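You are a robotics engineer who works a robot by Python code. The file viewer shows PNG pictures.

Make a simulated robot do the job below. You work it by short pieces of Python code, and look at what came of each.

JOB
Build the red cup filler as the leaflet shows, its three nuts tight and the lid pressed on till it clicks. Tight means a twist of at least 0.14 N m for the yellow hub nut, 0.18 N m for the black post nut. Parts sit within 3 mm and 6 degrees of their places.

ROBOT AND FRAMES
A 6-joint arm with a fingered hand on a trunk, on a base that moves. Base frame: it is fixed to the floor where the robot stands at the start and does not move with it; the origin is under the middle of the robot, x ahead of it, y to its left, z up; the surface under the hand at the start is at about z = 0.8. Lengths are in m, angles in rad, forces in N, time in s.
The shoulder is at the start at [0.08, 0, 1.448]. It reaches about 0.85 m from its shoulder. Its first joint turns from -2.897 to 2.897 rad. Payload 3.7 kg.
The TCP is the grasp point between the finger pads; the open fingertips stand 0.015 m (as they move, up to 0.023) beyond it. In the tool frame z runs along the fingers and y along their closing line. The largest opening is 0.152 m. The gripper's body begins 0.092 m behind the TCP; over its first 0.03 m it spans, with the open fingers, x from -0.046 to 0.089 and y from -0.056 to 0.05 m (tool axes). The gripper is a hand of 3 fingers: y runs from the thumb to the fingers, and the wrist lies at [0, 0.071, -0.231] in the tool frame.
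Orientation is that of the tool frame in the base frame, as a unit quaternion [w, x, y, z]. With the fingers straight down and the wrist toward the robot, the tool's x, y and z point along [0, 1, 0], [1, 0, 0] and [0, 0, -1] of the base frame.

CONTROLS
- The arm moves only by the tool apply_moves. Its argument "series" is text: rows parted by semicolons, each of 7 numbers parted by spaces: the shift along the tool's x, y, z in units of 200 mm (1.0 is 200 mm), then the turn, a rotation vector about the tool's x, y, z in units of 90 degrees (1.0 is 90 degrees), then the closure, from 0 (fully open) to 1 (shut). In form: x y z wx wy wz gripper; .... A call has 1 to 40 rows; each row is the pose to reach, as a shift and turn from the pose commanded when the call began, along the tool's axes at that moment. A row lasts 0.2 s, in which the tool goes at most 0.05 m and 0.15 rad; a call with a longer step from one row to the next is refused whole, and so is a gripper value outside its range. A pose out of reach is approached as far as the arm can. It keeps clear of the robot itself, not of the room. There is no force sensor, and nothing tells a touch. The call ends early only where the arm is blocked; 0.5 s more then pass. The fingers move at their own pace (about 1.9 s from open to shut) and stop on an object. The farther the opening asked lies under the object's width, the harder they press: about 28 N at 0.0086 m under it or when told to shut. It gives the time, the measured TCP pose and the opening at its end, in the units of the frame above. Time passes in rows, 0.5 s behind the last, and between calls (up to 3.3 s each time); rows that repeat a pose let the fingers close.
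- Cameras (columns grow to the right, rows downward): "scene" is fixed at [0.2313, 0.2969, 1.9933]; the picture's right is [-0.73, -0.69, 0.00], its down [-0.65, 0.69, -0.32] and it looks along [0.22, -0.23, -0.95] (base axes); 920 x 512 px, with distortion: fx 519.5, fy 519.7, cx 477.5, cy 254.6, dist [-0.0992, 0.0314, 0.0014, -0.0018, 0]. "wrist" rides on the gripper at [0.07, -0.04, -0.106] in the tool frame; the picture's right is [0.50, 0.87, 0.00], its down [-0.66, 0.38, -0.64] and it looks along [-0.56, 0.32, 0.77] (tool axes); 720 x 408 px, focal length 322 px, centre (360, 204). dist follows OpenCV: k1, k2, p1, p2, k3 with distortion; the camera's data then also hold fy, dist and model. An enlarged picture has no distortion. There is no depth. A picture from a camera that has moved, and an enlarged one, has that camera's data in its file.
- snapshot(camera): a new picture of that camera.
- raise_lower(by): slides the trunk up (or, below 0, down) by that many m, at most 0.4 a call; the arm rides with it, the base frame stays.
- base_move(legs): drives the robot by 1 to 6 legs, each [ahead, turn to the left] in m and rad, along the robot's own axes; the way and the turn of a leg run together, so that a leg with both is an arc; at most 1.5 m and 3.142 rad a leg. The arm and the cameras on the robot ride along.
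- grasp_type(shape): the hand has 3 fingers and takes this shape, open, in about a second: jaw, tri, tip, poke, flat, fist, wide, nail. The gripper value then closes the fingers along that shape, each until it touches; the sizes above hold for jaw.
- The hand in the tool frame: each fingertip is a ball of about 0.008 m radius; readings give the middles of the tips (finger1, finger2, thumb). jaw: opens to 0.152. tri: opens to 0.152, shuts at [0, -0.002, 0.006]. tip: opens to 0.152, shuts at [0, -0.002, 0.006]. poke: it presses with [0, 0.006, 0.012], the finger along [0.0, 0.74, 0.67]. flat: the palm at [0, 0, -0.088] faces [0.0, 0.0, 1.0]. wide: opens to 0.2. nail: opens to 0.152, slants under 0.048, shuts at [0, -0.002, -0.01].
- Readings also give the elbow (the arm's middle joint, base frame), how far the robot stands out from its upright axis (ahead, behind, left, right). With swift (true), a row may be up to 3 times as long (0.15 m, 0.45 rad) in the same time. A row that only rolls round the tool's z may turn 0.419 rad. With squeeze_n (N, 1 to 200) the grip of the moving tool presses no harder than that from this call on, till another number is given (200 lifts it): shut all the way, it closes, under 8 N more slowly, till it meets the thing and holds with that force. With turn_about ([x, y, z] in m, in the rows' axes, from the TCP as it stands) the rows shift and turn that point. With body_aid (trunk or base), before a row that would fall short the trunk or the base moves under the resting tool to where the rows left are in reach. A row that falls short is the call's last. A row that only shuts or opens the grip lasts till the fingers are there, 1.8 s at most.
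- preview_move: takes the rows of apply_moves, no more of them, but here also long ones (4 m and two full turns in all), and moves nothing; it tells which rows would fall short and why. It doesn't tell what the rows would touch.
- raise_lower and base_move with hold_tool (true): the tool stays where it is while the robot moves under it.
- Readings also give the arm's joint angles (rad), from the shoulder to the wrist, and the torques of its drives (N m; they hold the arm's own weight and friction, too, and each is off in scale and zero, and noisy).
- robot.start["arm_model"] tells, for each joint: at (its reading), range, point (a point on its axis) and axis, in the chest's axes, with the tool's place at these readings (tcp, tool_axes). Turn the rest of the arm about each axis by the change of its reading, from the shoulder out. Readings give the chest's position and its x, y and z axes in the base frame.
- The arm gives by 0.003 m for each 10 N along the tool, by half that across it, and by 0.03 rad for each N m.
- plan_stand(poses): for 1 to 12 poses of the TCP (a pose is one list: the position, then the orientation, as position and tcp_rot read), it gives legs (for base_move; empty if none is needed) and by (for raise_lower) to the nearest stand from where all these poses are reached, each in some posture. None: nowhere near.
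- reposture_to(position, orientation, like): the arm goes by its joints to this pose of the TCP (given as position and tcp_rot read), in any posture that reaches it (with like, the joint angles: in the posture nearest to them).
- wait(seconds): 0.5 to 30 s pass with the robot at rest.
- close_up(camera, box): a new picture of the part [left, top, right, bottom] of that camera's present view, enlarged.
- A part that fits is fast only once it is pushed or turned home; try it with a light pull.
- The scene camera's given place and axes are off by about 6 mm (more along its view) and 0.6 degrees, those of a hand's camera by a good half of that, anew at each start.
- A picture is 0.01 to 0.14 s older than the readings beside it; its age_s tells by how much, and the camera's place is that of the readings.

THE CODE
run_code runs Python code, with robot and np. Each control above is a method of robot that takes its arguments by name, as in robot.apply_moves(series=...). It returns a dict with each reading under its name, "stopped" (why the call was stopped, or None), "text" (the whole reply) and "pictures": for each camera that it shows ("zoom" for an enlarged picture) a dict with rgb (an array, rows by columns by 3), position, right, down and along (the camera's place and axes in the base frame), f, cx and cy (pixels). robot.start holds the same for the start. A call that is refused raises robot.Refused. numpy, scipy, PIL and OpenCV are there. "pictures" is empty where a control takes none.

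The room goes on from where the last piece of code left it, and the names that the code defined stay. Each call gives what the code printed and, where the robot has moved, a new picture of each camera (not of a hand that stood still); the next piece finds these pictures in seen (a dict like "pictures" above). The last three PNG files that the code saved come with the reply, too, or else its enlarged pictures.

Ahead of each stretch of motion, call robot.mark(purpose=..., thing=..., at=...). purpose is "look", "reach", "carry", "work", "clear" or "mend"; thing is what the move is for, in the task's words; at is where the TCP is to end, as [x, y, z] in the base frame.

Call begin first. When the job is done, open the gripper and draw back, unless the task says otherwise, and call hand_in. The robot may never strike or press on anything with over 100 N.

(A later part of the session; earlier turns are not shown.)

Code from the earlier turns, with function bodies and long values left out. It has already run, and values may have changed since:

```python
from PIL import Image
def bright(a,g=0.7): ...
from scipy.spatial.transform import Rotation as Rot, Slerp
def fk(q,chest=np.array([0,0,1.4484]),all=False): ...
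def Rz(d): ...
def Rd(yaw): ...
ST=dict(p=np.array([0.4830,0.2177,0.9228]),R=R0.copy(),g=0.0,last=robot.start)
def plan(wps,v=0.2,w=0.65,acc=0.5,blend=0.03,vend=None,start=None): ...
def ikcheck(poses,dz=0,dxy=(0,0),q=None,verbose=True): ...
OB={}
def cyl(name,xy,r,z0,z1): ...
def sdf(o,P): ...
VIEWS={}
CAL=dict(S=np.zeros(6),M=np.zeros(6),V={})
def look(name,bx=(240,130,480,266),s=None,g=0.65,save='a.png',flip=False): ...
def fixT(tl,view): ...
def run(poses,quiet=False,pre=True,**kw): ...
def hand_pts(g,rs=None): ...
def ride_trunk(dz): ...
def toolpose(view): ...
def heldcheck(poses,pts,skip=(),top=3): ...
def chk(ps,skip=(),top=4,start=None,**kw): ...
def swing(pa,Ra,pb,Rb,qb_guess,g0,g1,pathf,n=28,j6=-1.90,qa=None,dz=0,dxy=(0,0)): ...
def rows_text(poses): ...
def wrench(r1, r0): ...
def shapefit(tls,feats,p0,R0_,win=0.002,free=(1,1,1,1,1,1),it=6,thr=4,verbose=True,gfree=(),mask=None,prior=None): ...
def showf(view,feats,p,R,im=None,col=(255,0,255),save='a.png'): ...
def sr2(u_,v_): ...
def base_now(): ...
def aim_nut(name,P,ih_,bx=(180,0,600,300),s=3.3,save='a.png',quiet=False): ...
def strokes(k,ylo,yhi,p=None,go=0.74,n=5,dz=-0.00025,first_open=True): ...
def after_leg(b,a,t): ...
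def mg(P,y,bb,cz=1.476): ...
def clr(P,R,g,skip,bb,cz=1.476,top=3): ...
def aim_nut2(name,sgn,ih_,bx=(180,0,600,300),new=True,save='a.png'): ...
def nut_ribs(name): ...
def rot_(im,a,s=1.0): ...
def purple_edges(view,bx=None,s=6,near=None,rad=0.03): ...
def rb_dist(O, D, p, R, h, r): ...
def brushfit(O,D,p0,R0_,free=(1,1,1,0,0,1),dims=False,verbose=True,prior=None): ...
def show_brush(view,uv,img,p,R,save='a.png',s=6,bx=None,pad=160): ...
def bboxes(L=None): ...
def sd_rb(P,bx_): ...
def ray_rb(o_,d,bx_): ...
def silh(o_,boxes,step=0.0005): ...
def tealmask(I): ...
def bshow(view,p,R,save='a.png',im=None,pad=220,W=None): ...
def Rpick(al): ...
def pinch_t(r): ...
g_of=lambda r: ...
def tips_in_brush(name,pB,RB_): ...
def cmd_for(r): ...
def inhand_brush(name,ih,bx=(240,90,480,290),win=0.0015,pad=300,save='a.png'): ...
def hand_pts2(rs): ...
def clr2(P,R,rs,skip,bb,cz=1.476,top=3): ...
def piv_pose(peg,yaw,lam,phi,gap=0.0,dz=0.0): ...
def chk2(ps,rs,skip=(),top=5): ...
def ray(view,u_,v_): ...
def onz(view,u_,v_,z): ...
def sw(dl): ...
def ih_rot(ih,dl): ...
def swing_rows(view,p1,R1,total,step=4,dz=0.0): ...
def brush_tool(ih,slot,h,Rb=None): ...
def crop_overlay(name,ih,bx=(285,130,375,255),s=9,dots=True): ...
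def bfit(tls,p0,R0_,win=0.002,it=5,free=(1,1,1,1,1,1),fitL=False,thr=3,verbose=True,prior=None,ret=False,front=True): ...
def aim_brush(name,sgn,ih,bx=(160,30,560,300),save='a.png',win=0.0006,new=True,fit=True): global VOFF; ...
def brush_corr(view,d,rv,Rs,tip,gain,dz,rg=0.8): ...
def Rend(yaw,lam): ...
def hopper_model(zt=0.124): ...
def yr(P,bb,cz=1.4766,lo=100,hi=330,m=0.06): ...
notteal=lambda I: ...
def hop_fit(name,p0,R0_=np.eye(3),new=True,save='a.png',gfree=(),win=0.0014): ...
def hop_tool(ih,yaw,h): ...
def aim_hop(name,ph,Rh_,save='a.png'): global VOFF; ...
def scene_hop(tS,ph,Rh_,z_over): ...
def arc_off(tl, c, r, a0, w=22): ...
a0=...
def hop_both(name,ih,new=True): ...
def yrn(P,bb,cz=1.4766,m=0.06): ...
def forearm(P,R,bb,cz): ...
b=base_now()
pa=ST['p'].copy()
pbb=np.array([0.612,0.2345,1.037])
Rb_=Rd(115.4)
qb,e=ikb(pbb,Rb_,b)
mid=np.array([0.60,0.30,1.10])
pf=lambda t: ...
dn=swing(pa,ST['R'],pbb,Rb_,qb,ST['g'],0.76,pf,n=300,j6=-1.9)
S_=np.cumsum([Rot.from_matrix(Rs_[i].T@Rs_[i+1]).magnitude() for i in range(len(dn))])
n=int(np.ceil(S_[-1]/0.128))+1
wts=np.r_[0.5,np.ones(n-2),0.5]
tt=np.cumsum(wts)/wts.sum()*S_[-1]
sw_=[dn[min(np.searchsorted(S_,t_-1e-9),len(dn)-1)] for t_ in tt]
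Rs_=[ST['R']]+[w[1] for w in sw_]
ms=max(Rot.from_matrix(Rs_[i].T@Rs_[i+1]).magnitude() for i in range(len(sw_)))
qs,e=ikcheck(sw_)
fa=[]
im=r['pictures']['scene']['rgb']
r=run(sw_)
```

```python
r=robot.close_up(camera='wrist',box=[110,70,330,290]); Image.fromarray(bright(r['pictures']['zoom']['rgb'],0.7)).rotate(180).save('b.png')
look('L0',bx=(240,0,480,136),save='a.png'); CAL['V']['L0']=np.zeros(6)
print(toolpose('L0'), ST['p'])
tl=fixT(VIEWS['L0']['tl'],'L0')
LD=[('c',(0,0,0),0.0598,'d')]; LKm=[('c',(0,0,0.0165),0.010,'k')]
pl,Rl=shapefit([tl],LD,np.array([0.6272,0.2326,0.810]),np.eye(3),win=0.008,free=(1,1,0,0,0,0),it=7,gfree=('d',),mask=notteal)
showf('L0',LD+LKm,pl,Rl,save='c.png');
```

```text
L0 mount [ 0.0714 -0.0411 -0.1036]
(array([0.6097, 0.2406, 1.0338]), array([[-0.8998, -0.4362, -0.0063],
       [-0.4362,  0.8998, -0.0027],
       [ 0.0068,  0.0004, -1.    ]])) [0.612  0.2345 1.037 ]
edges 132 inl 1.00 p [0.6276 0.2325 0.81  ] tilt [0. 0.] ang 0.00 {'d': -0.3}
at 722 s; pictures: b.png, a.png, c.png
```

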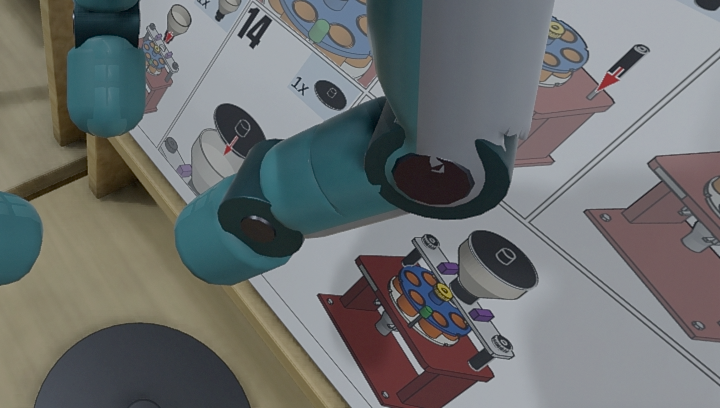

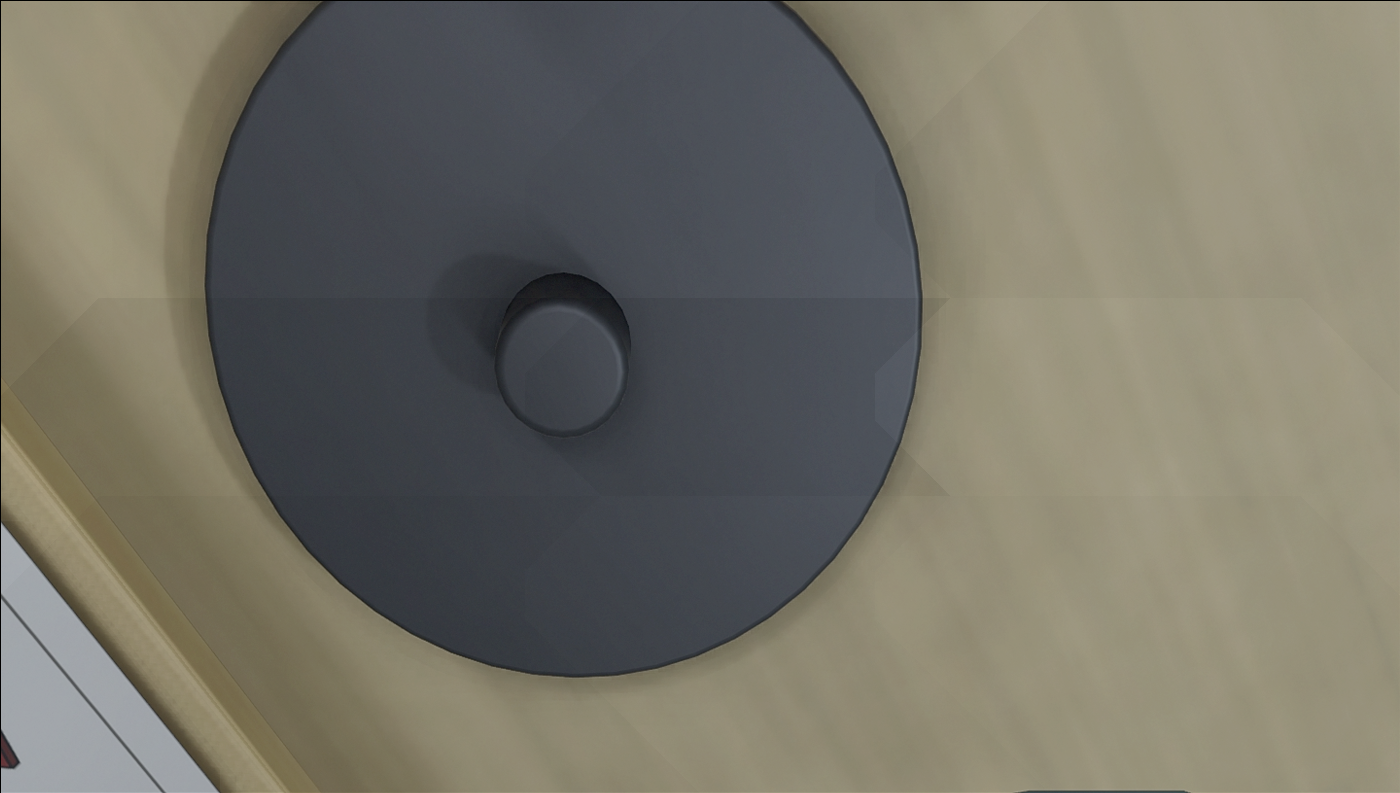

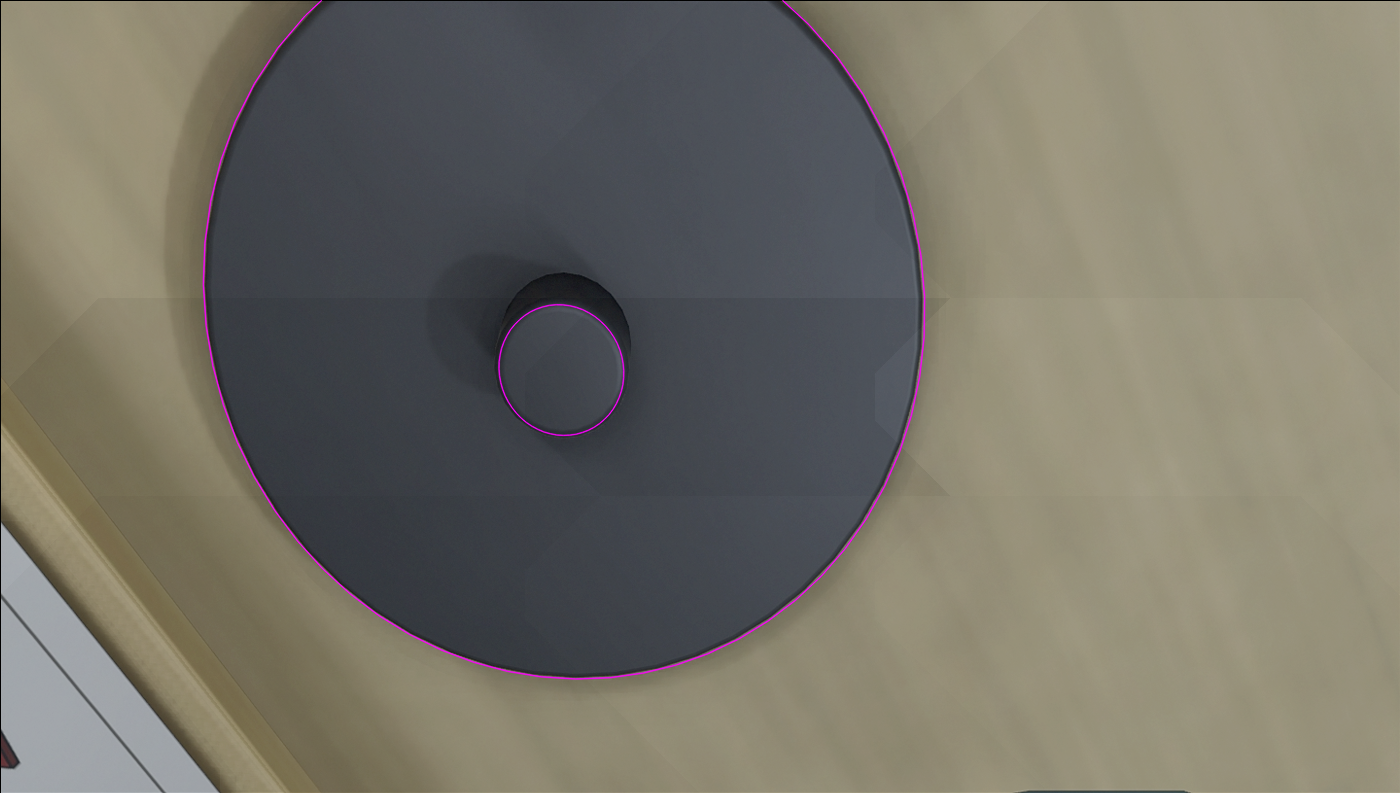

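```python
pt,Rt_=toolpose('L0')
for dz in np.arange(-0.1,-0.18,-0.025): print(round(dz,3),clr(pt+[0,0,dz],Rt_,ST['g'],(),base_now(),cz=1.4768+dz,top=4))
r=ride_trunk(-0.172)
look('L1',bx=(180,60,540,264),save='a.png'); CAL['V']['L1']=np.zeros(6)
print(toolpose('L1'), ST['p'])
```

```text
-0.1 e 0.0 mg 0.30 q3 0.90 [(36, 'bnL:cam'), (42, 'bridgeP:cam'), (47, 'postL:cam'), (53, 'spL:cam')]
-0.125 e 0.0 mg 0.30 q3 0.90 [(29, 'bnL:cam'), (29, 'bridgeP:cam'), (39, 'spL:cam'), (40, 'postL:cam')]
-0.15 e 0.0 mg 0.30 q3 0.90 [(26, 'bridgeP:cam'), (30, 'bnL:cam'), (34, 'spL:cam'), (37, 'shelf:f1.1')]
-0.175 e 0.0 mg 0.30 q3 0.90 [(17, 'lidk:f2.0'), (29, 'shelf:f2.2'), (32, 'deck:cam'), (34, 'bridgeP:cam')]
t 724.3 pos [0.6111 0.2411 0.8639] err mm [-0.9  6.6 -1.2] rot err deg [-0.05  0.22  0.37] w 0.036 stopped None
chest [ 0.0704 -0.0148  1.3054]
L1 mount [ 0.0705 -0.039  -0.1057]
(array([0.6105, 0.2422, 0.8642]), array([[-0.9013, -0.4332, -0.0046],
       [-0.4332,  0.9013, -0.0024],
       [ 0.0052, -0.0002, -1.    ]])) [0.612  0.2345 0.8651]
at 724 s; pictures: scene, wrist, a.png
```

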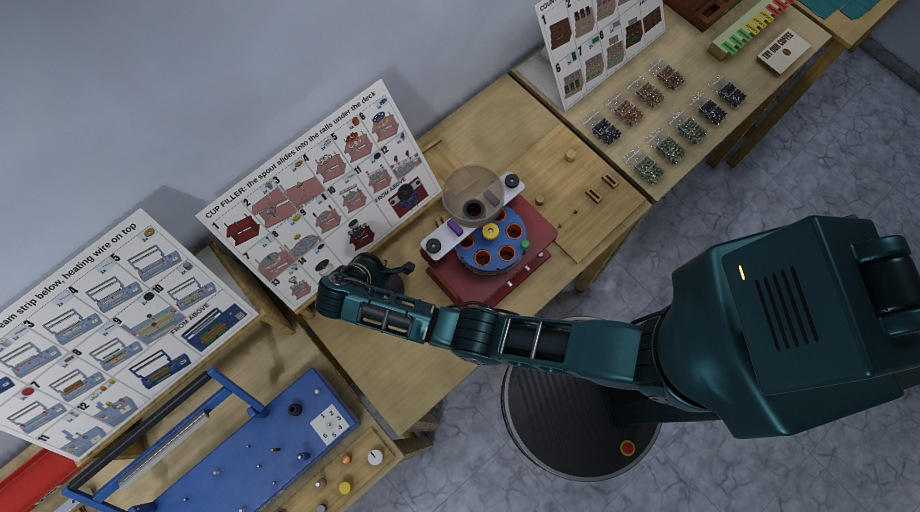

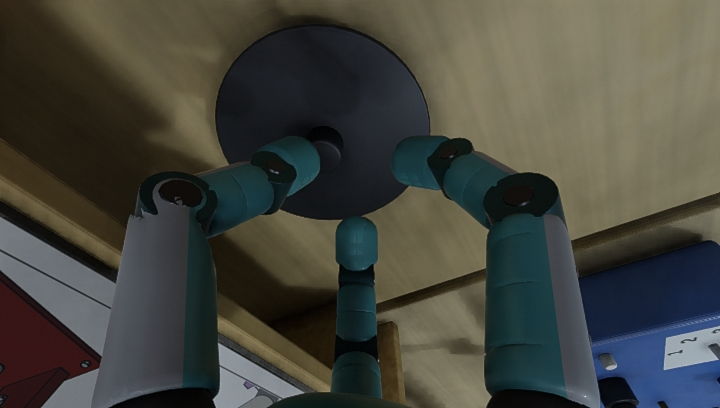

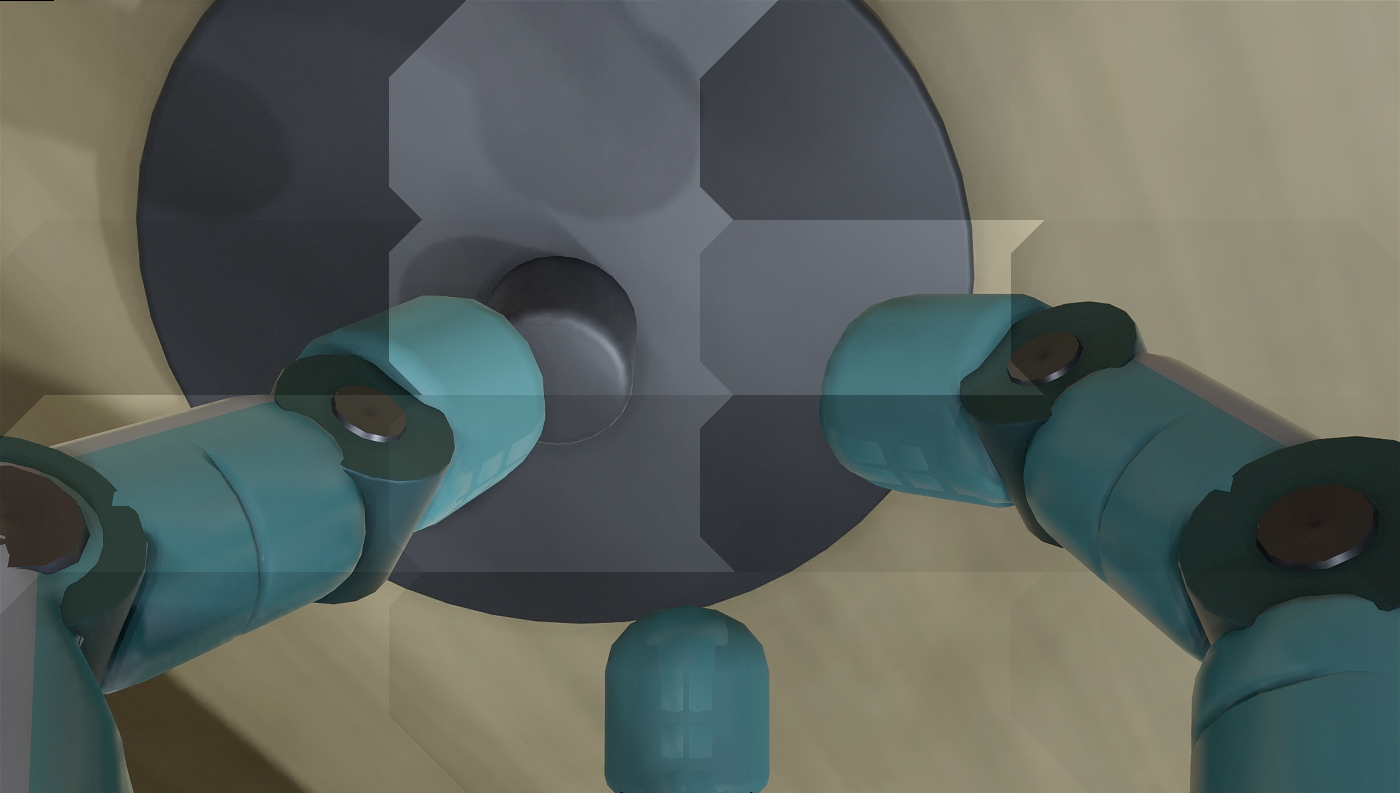

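```python
look('L1',bx=(200,10,440,226),s=4,save=None); CAL['V']['L1']=np.zeros(6)
tl1=fixT(VIEWS['L1']['tl'],'L1'); tl0=fixT(VIEWS['L0']['tl'],'L0')
def lidsil(view,p,r=0.0595,th=0.004):
    # outer outline: far side = top edge, near side = bottom edge
    o=fixT(VIEWS[view]['tl'],view)[0][0]['position']; a0=np.degrees(np.arctan2(o[1]-p[1],o[0]-p[0]))
    return a0
pl1,_=shapefit([tl1],LD,np.array([0.6276,0.2325,0.810]),np.eye(3),win=0.004,free=(1,1,0,0,0,0),it=7,gfree=('d',),mask=notteal)
pl2,_=shapefit([tl0,tl1],LD,pl1,np.eye(3),win=0.002,free=(1,1,1,0,0,0),it=7,gfree=('d',),mask=notteal)
a0=lidsil('L1',pl1); print('cam dir',a0)
KB=[('c',(0,0,0),0.011,'kb',np.arange(a0-70,a0+70,3))]
KT=[('c',(0,0,0),0.011,'kt',np.arange(a0+180-70,a0+180+70,3))]
pkb,_=shapefit([tl1],KB,pl1,np.eye(3),win=0.002,free=(1,1,0,0,0,0),it=6,mask=notteal,thr=2)
pkt,_=shapefit([tl1],KT,pl1+[0,0,0.016],np.eye(3),win=0.002,free=(1,1,0,0,0,0),it=6,mask=notteal,thr=2)
im=showf('L1',[('c',(0,0,0),0.0595,'d'),('c',(0,0,0),0.011,'d'),('c',(0,0,0.016),0.011,'d')],pl1,np.eye(3),save='a.png')
```

```text
L1 mount [ 0.0705 -0.039  -0.1057]
edges 129 inl 0.99 p [0.6267 0.2336 0.81  ] tilt [0. 0.] ang 0.00 {'d': -0.15}
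edges 209 inl 0.90 p [0.6286 0.2335 0.805 ] tilt [0. 0.] ang 0.00 {'d': 0.59}
Traceback (most recent call last):
  File "code399", line 9, in <module>
    a0=lidsil('L1',pl1); print('cam dir',a0)
  File "code399", line 5, in lidsil
    o=fixT(VIEWS[view]['tl'],view)[0][0]['position']; a0=np.degrees(np.arctan2(o[1]-p[1],o[0]-p[0]))
      ~~~~~~~~~~~~~~~~~~~~~~~~~~~~~~~^^^
KeyError: 0
at 724 s; pictures: 4154_zoom.png, 4155_zoom.png, 4156_zoom.png
```

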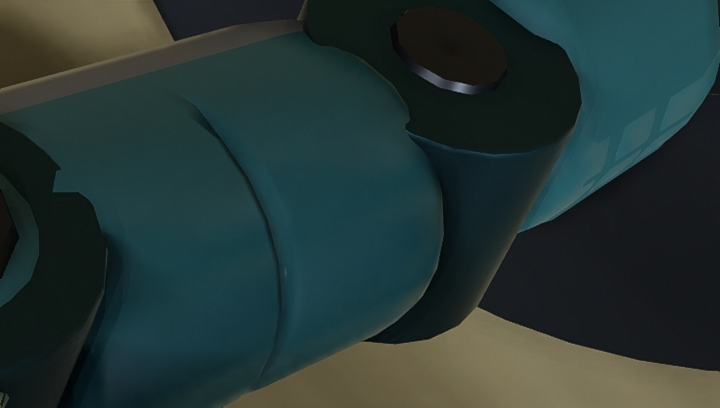

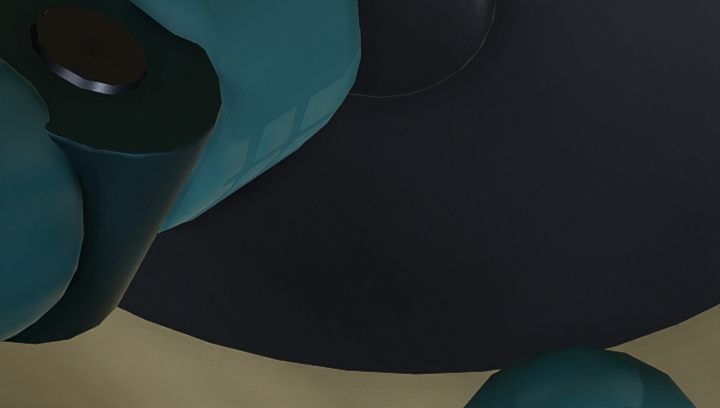

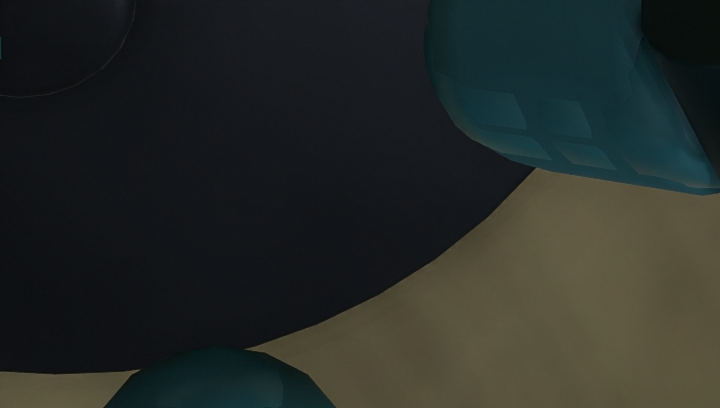

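```python
def camdir(view,p):
    o=fixT(VIEWS[view]['tl'],view)[0]['position']; return np.degrees(np.arctan2(o[1]-p[1],o[0]-p[0]))
a0=camdir('L1',pl1); print('cam dir',a0, tl1[0]['position'])
KB=[('c',(0,0,0),0.011,'kb',np.arange(a0-70,a0+70,3))]
KT=[('c',(0,0,0),0.011,'kt',np.arange(a0+180-70,a0+180+70,3))]
pkb,_=shapefit([tl1],KB,pl1,np.eye(3),win=0.002,free=(1,1,0,0,0,0),it=6,mask=notteal,thr=1.5)
pkt,_=shapefit([tl1],KT,pl1+[0,0,0.016],np.eye(3),win=0.002,free=(1,1,0,0,0,0),it=6,mask=notteal,thr=1.0)
im=showf('L1',[('c',(0,0,0),0.0595,'d'),('c',(0,0,0),0.011,'d'),('c',(0,0,0.016),0.011,'d')],pl1,np.eye(3),save='a.png')
```

```text
cam dir -136.39927621412363 [0.56   0.1702 0.9729]
edges 15 inl 1.00 p [0.6272 0.2341 0.81  ] tilt [0. 0.] ang 0.00 {}
edges 6 inl 1.00 p [0.6262 0.2332 0.826 ] tilt [0. 0.] ang 0.00 {}
at 724 s; pictures: a.png
```

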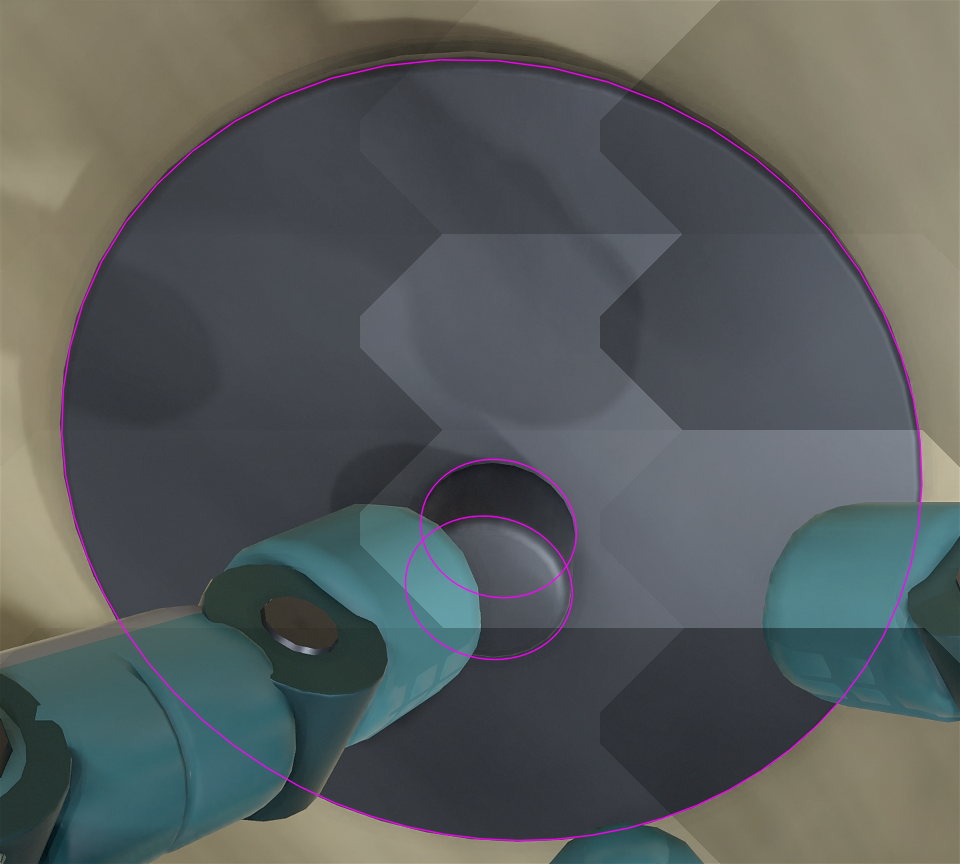

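```python
print(ST['last']['fingertips'])
for g in (0.76,0.8,0.855):
    pts,rad,nm=hand_pts(g); i=np.argsort(-(pts[:,2]+rad))[:3]; print(g,[(nm[k],pts[k].round(4),round(rad[k],4)) for k in i])
pt,Rt_=toolpose('L1'); ST['p']=pt.copy()
LK=np.array([0.6269,0.2337,0.810])
cyl('lid',LK[:2],0.06,0.80,0.81); cyl('lidk',LK[:2],0.011,0.80,0.826)
Dfix=Rot.from_rotvec(np.cross(Rt_[:,2],[0,0,-1])).as_matrix(); Rg=Dfix@ST['R']
gp=plan([(np.r_[LK[:2],0.850],Rg,0.78,0.08),(np.r_[LK[:2],0.8265],Rg,0.78,0.05)],v=0.08,blend=0.008)
chk(gp,top=6); print(len(gp))
```

```text
[[0.0236, 0.0135, 0.0063], [-0.023, 0.0127, 0.0064], [-0.0004, -0.0274, 0.0069]]
0.76 [('f0.0', array([0.0198, 0.0114, 0.005 ]), np.float64(0.008)), ('f1.0', array([-0.0198,  0.0114,  0.005 ]), np.float64(0.008)), ('f2.0', array([ 0.    , -0.0229,  0.005 ]), np.float64(0.008))]
0.8 [('f0.0', array([0.0163, 0.0094, 0.004 ]), np.float64(0.008)), ('f1.0', array([-0.0163,  0.0094,  0.004 ]), np.float64(0.008)), ('f2.0', array([ 0.    , -0.0189,  0.004 ]), np.float64(0.008))]
0.855 [('f0.0', array([0.0116, 0.0067, 0.0025]), np.float64(0.008)), ('f1.0', array([-0.0116,  0.0067,  0.0025]), np.float64(0.008)), ('f2.0', array([ 0.    , -0.0134,  0.0025]), np.float64(0.008))]
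rows 15 ik err 0.0000 margin 0.30 end q [ 0.55  0.87  0.63 -0.7  -1.53 -1.5 ] max dq 0.03
clear: lidk 2mm(f0.0,row 13), lid 4mm(f0.0,row 14), shelf 13mm(f1.2,row 8), table 15mm(f0.0,row 14), deck 16mm(cam,row 14), leaflet 19mm(palm,row 14)
5
at 724 s; pictures: none, as the robot has not moved
```

```python
r_h=ST['last']
r=run(gp); r_g=r
look('L2',bx=(240,110,480,246),save='a.png'); CAL['V']['L2']=np.zeros(6)
tl2=fixT(VIEWS['L2']['tl'],'L2'); pt,Rt_=toolpose('L2'); print(pt,np.degrees(Rt_[:2,2]),r['fingertips'])
wrench(r,r_h)
a0=camdir('L2',LK)
KB=[('c',(0,0,0),0.011,'kb',np.arange(a0-70,a0+70,3))]
pkb,_=shapefit([tl2],KB,LK,np.eye(3),win=0.002,free=(1,1,0,0,0,0),it=6,mask=notteal,thr=1.5)
im=showf('L2',[('c',(0,0,0),0.0595,'d'),('c',(0,0,0),0.011,'d'),('c',(0,0,0.016),0.011,'d')],LK,np.eye(3),save='a.png')
```

```text
t 725.7 pos [0.6281 0.231  0.8274] err mm [ 1.2 -2.7  0.9] rot err deg [-0.19  0.49  0.37] w 0.0331 stopped None
L2 mount [ 0.0707 -0.0402 -0.1037]
[0.6279 0.2309 0.8258] [-0.2158 -0.0967] [[0.0214, 0.0121, 0.0062], [-0.0215, 0.013, 0.006], [-0.0006, -0.0249, 0.0051]]
dtau [ 0.14 -0.19 -0.88  0.07  0.22  0.02] wrench [12.34 -8.31 -7.45  1.46  2.95 -0.93] | regularised [ 0.4  -0.77 -2.53  0.01  0.    0.06]
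edges 13 inl 0.77 p [0.6285 0.2312 0.81  ] tilt [0. 0.] ang 0.00 {}
at 726 s; pictures: scene, wrist, a.png
```

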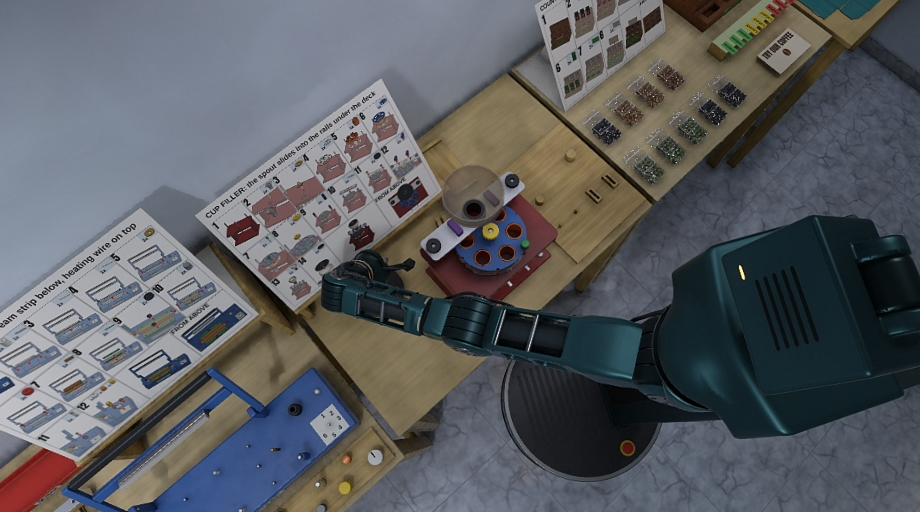

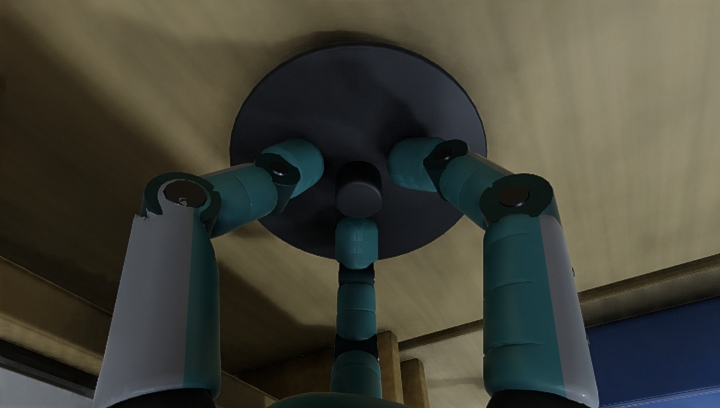

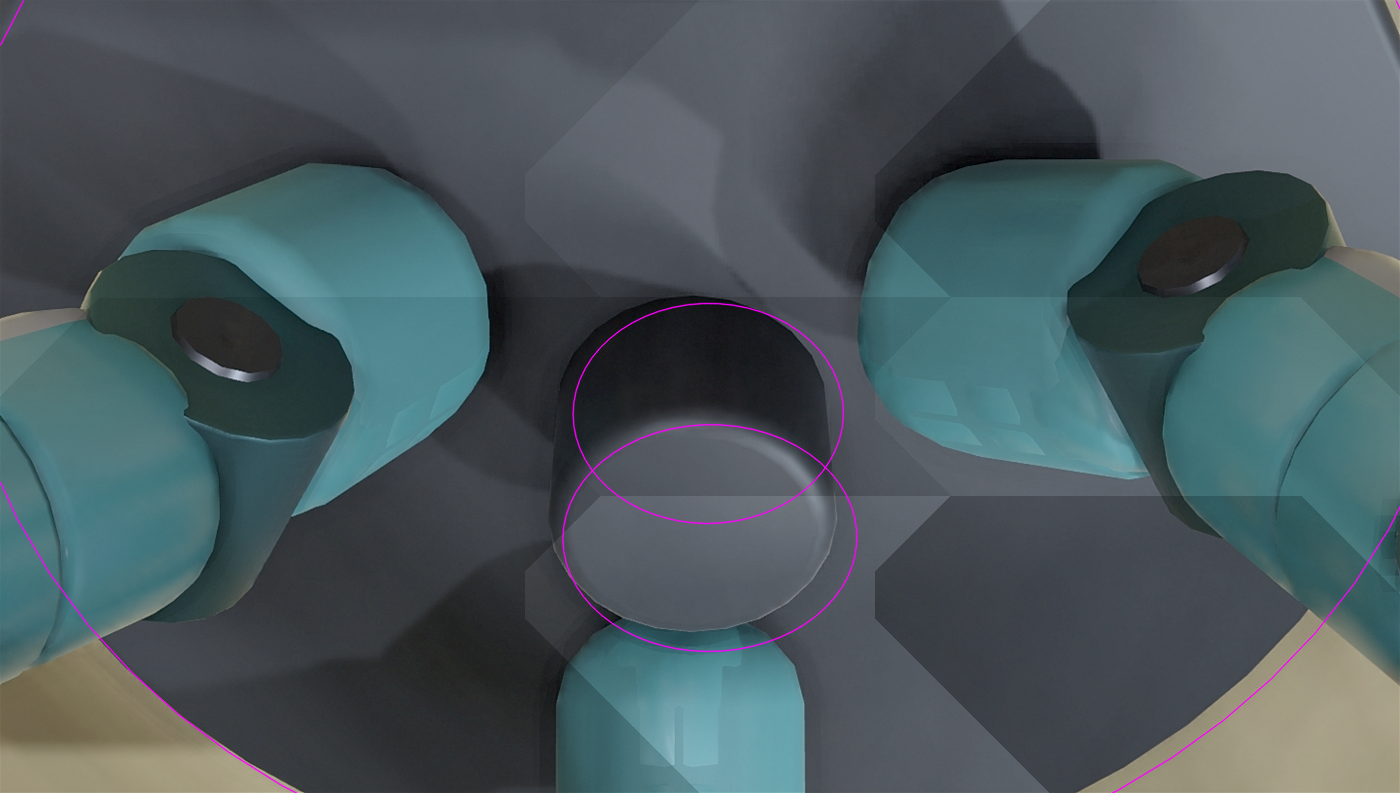

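```python
look('L2',bx=(220,30,500,270),s=4,save=None); CAL['V']['L2']=np.zeros(6)
tl2=fixT(VIEWS['L2']['tl'],'L2'); pt,Rt_=toolpose('L2')
a0=camdir('L2',LK)
def lidmodel(a0):
    return [('c',(0,0,-0.0005),0.0596,'far',np.arange(a0+180-110,a0+180+110,2)),('c',(0,0,-0.003),0.0596,'near',np.arange(a0-60,a0+60,2)),('c',(0,0,0),0.011,'kb',np.arange(a0-70,a0+70,3))]
pl,Rl=shapefit([tl2],lidmodel(a0),LK,np.eye(3),win=0.003,free=(1,1,1,0,0,0),it=7,mask=notteal,thr=1.5)
print('in hand',(Rt_.T@(pl-pt)*1000).round(2), 'world',((pl-pt)*1000).round(2))
im=showf('L2',lidmodel(a0)+[('c',(0,0,0.0145),0.011,'d')],pl,Rl,save='a.png')
```

```text
L2 mount [ 0.0707 -0.0402 -0.1037]
edges 121 inl 0.90 p [0.6278 0.2328 0.8093] tilt [0. 0.] ang 0.00 {}
in hand [-0.79  1.67 16.55] world [ -0.07   1.82 -16.56]
at 726 s; pictures: a.png
```

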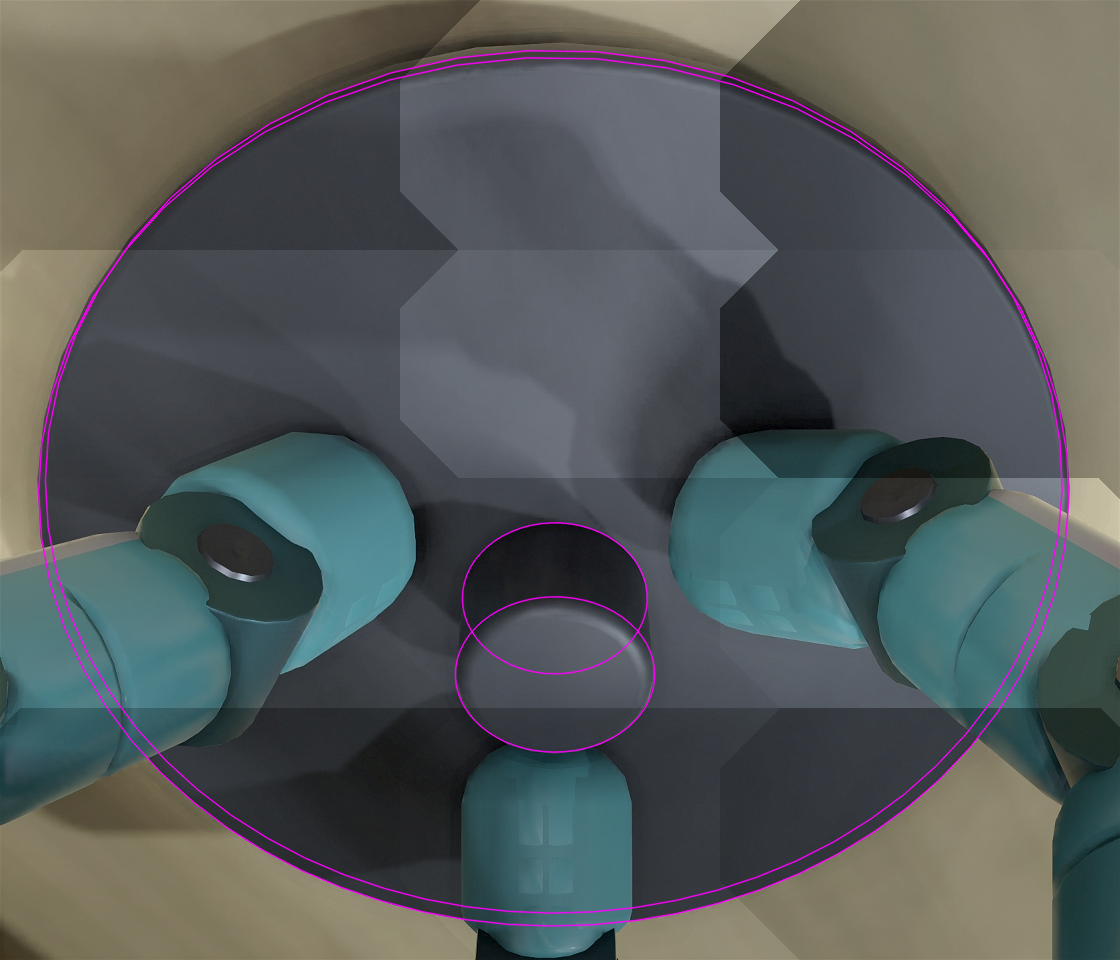

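```python
r=run([(ST['p']+[0,0.0012,-0.0004],ST['R'],0.86),(ST['p']+[0,0.0012,-0.0004],ST['R'],1.0)][:1],squeeze_n=18,quiet=True) if False else None
pz=ST['p']+[0,0.0012,-0.0004]
r=run([(pz,ST['R'],0.82),(pz,ST['R'],1.0)],squeeze_n=18); print(r['fingertips'])
def lid_fit(name,p0,R0=np.eye(3),new=True,free=(1,1,1,1,1,0),bx=(220,30,500,270),save='a.png',win=0.002):
    if new: look(name,bx=bx,s=4,save=None); CAL['V'][name]=np.zeros(6)
    tl=fixT(VIEWS[name]['tl'],name); pt,Rt_=toolpose(name); a0=camdir(name,p0)
    M=lidmodel(a0)+[('c',(0,0,0.0145),0.011,'kt',np.arange(a0+180-50,a0+180+50,3))]
    pl,Rl=shapefit([tl],M,p0,R0,win=win,free=free,it=7,mask=notteal,thr=1.5)
    ih=Rt_.T@(pl-pt); print('in hand',(ih*1000).round(2),'axis in tool',np.degrees((Rt_.T@Rl[:,2])[:2]).round(2),'tilt',np.degrees(Rl[:2,2]).round(2))
    if save: showf(name,M,pl,Rl,save=save)
    return pl,Rl,ih
pl,Rl,ih=lid_fit('L3',pl)
a_=np.radians(np.arange(0,360,15)); 
LP=np.vstack([np.c_[0.06*np.cos(a_),0.06*np.sin(a_),0*a_+z] for z in (0.016,0.027)])
lo=plan([(ST['p']+[-0.002,0,0.012],None,None,0.04),(np.array([0.597,0.246,0.862]),None,None,0.08)],v=0.08,blend=0.008)
chk(lo,skip=('lid','lidk'),top=5); heldcheck(lo,LP,skip=('lid','lidk','table'))
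for dz in np.arange(0,0.18,0.025):
    P=lo[-1][0]+[0,0,dz]; PP=LP@ST['R'].T+P
    print(round(dz,3),clr(P,ST['R'],0.86,('lid','lidk'),base_now(),cz=1.3054+dz,top=3),sorted((round(sdf(o,PP).min()*1000),n) for n,o in OB.items() if n not in('lid','lidk'))[:2])
```

```text
t 726.5 pos [0.627  0.2348 0.8253] err mm [ 0.1 -0.1 -0.8] rot err deg [-0.28  0.35  0.37] w 0.0282 stopped None
[[0.0138, 0.0082, 0.0026], [-0.0146, 0.0091, 0.0035], [-0.0001, -0.0135, 0.0026]]
L3 mount [ 0.071  -0.0413 -0.1038]
edges 122 inl 0.93 p [0.6263 0.2349 0.8098] tilt [-0.46  0.3 ] ang 0.00 {}
in hand [-0.02  1.63 13.85] axis in tool [0.52 0.29] tilt [-0.46  0.3 ]
rows 15 ik err 0.0000 margin 0.25 end q [ 0.51  0.74  1.02 -0.71 -1.76 -1.64] max dq 0.04
clear: shelf 17mm(f1.2,row 0), deck 18mm(cam,row 1), leaflet 20mm(palm,row 0), table 21mm(f0.0,row 0), wallL 30mm(cam,row 0)
held: shelf 47mm(row 4), plate 59mm(row 1), leaflet 65mm(row 4)
0.0 e 0.0 mg 0.25 q3 1.02 [(36, 'deck:cam'), (37, 'bridgeP:cam'), (37, 'spL:cam')] [(36, 'table'), (47, 'shelf')]
0.025 e 0.0 mg 0.25 q3 1.02 [(30, 'bridgeP:cam'), (33, 'bnL:cam'), (37, 'spL:cam')] [(28, 'shelf'), (43, 'leaflet')]
0.05 e 0.0 mg 0.25 q3 1.02 [(32, 'bnL:cam'), (33, 'bridgeP:cam'), (43, 'spL:cam')] [(22, 'shelf'), (29, 'leaflet')]
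0.075 e 0.0 mg 0.25 q3 1.02 [(40, 'bnL:cam'), (46, 'bridgeP:cam'), (51, 'postL:cam')] [(24, 'shelf'), (28, 'leaflet')]
0.1 e 0.0 mg 0.25 q3 1.02 [(55, 'bnL:cam'), (65, 'bridgeP:cam'), (66, 'postL:cam')] [(39, 'leaflet'), (42, 'shelf')]
0.125 e 0.0 mg 0.25 q3 1.02 [(75, 'bnL:cam'), (82, 'bridgeP:f2.2'), (84, 'postL:cam')] [(51, 'leaflet'), (64, 'deck')]
0.15 e 0.0 mg 0.25 q3 1.02 [(89, 'bridgeP:f2.2'), (95, 'hopper:cam'), (97, 'bnL:f2.2')] [(63, 'leaflet'), (70, 'bridgeP')]
0.175 e 0.0 mg 0.25 q3 1.02 [(100, 'hopper:cam'), (102, 'bridgeP:f2.1'), (106, 'bnL:f2.2')] [(69, 'bridgeP'), (75, 'bnL')]
at 727 s; pictures: scene, wrist, a.png
```

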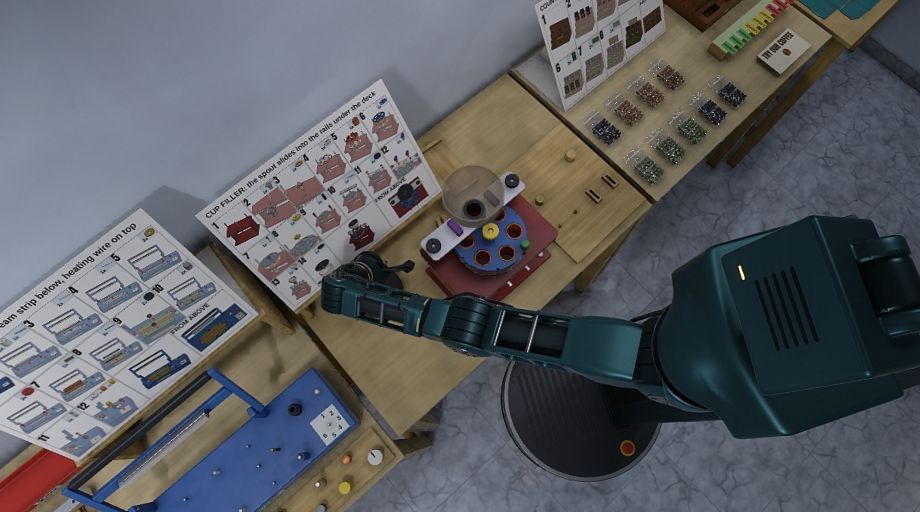

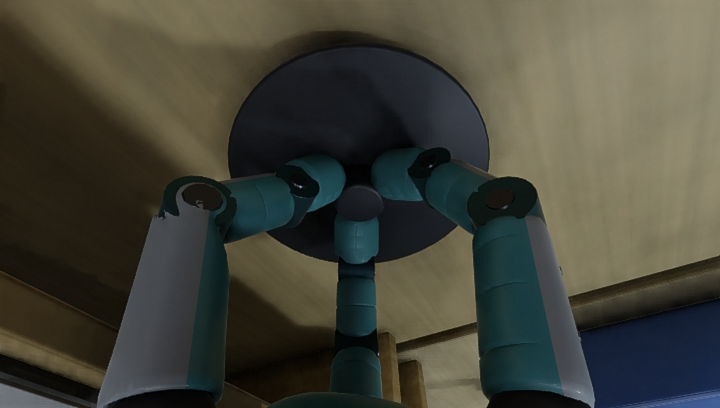

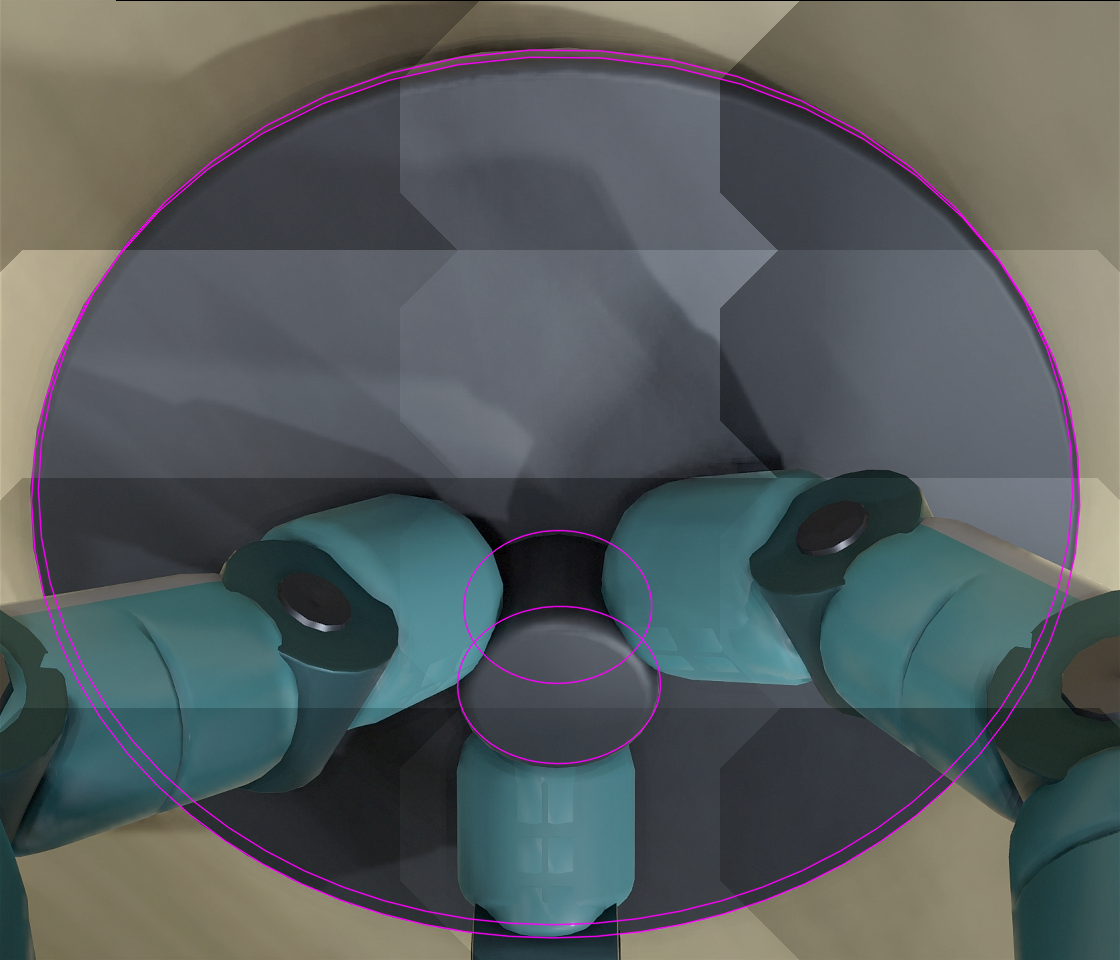

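```python
robot.mark(purpose='carry',thing='black lid',at=[0.5345,0.0005,1.136])
r=run(lo); print(r['fingertips'])
p0=toolpose('L3')[0]; 
pl,Rl,ih=lid_fit('L4',np.array(r['position'])+ST['R']@ih,win=0.003)
```

```text
t 728.0 pos [0.5982 0.2446 0.8598] err mm [ 1.2 -1.4 -2.2] rot err deg [-0.28  0.35  0.37] w 0.0282 stopped None
[[0.0138, 0.0082, 0.0026], [-0.0146, 0.0091, 0.0035], [-0.0001, -0.0135, 0.0026]]
L4 mount [ 0.0707 -0.0401 -0.1056]
edges 114 inl 0.98 p [0.5973 0.246  0.8462] tilt [-0.48  0.34] ang -0.00 {}
in hand [-0.03  1.55 13.84] axis in tool [0.48 0.42] tilt [-0.48  0.34]
at 728 s; pictures: scene, wrist, a.png
```

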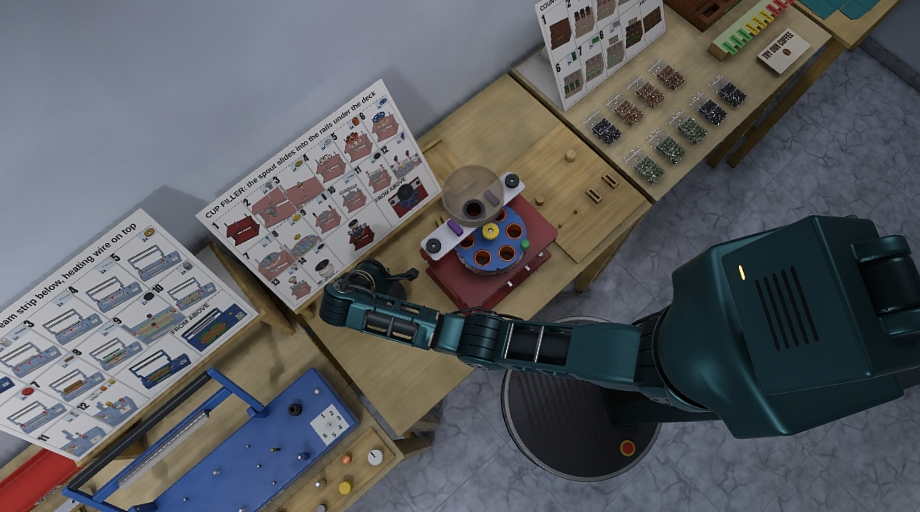

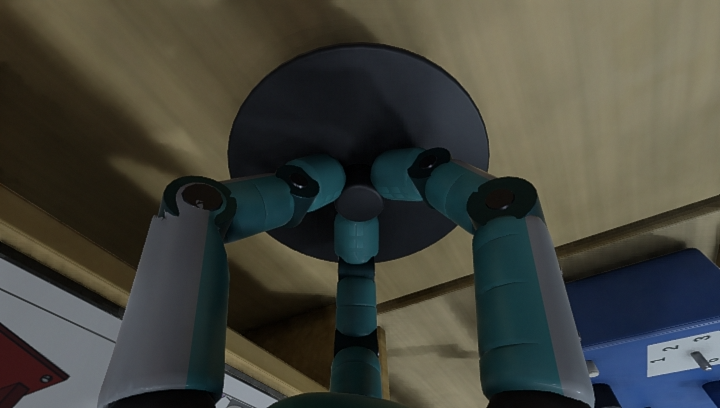

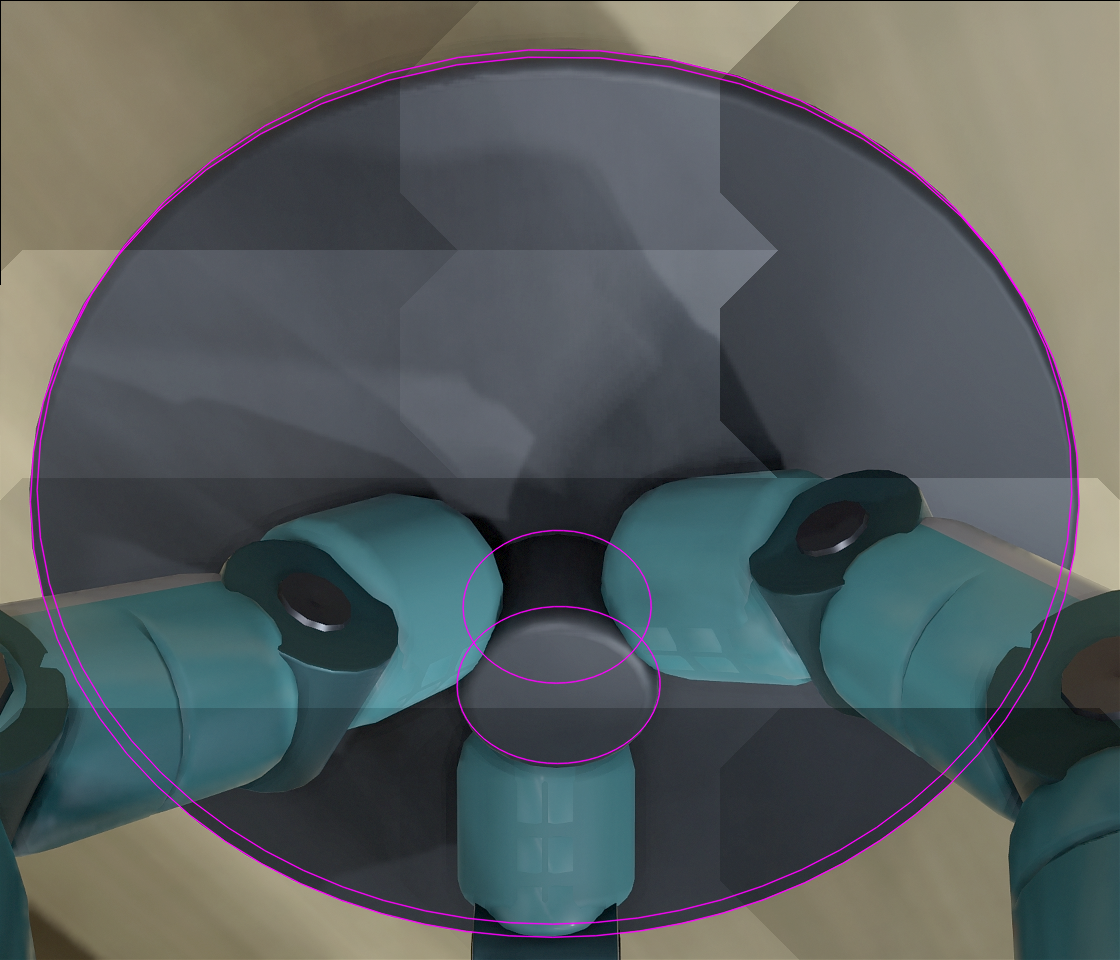

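```python
r=ride_trunk(0.171)
OB.pop('lid',None); OB.pop('lidk',None)
bb=base_now(); print(bb)
for P in ([0.585,0.22,1.12],[0.57,0.17,1.155],[0.55,0.1,1.16],[0.5345,0.0005,1.16],[0.5345,0.0005,1.15],[0.5345,0.0005,1.13]):
    print(P,yrn(np.array(P),bb),clr(np.array(P),Rd(146),0.86,(),bb))
```

```text
t 730.7 pos [0.5975 0.2448 1.0302] err mm [ 0.5 -1.2 -2.1] rot err deg [-0.28  0.35  0.37] w 0.0267 stopped None
chest [ 0.0698 -0.0145  1.4757]
(np.float64(0.0698), np.float64(-0.0145), np.float64(58.49872744113356))
[0.585, 0.22, 1.12] (124, 184) e 0.0 mg 0.23 q3 1.57 [(123, 'bnL:f0.0'), (126, 'hopper:cam'), (131, 'bridgeP:f0.0')]
[0.57, 0.17, 1.155] (136, 176) e 0.0 mg 0.12 q3 1.78 [(98, 'hopper:f0.1'), (120, 'hcone1:f0.1'), (124, 'bnL:f0.0')]
[0.55, 0.1, 1.16] (144, 168) e 0.0 mg 0.08 q3 1.96 [(45, 'hopper:f0.0'), (73, 'hcone1:f0.0'), (96, 'hcone2:f0.0')]
[0.5345, 0.0005, 1.16] (140, 152) e 0.0 mg 0.09 q3 2.07 [(31, 'hopper:f0.0'), (60, 'hcone1:f0.0'), (80, 'hcone2:f0.0')]
[0.5345, 0.0005, 1.15] (132, 156) e 0.0 mg 0.12 q3 2.06 [(21, 'hopper:f0.0'), (50, 'hcone1:f0.0'), (70, 'hcone2:f0.0')]
[0.5345, 0.0005, 1.13] (120, 156) e 0.0 mg 0.18 q3 2.04 [(1, 'hopper:f0.0'), (30, 'hcone1:f0.0'), (50, 'hcone2:f0.0')]
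at 731 s; pictures: scene, wrist
```

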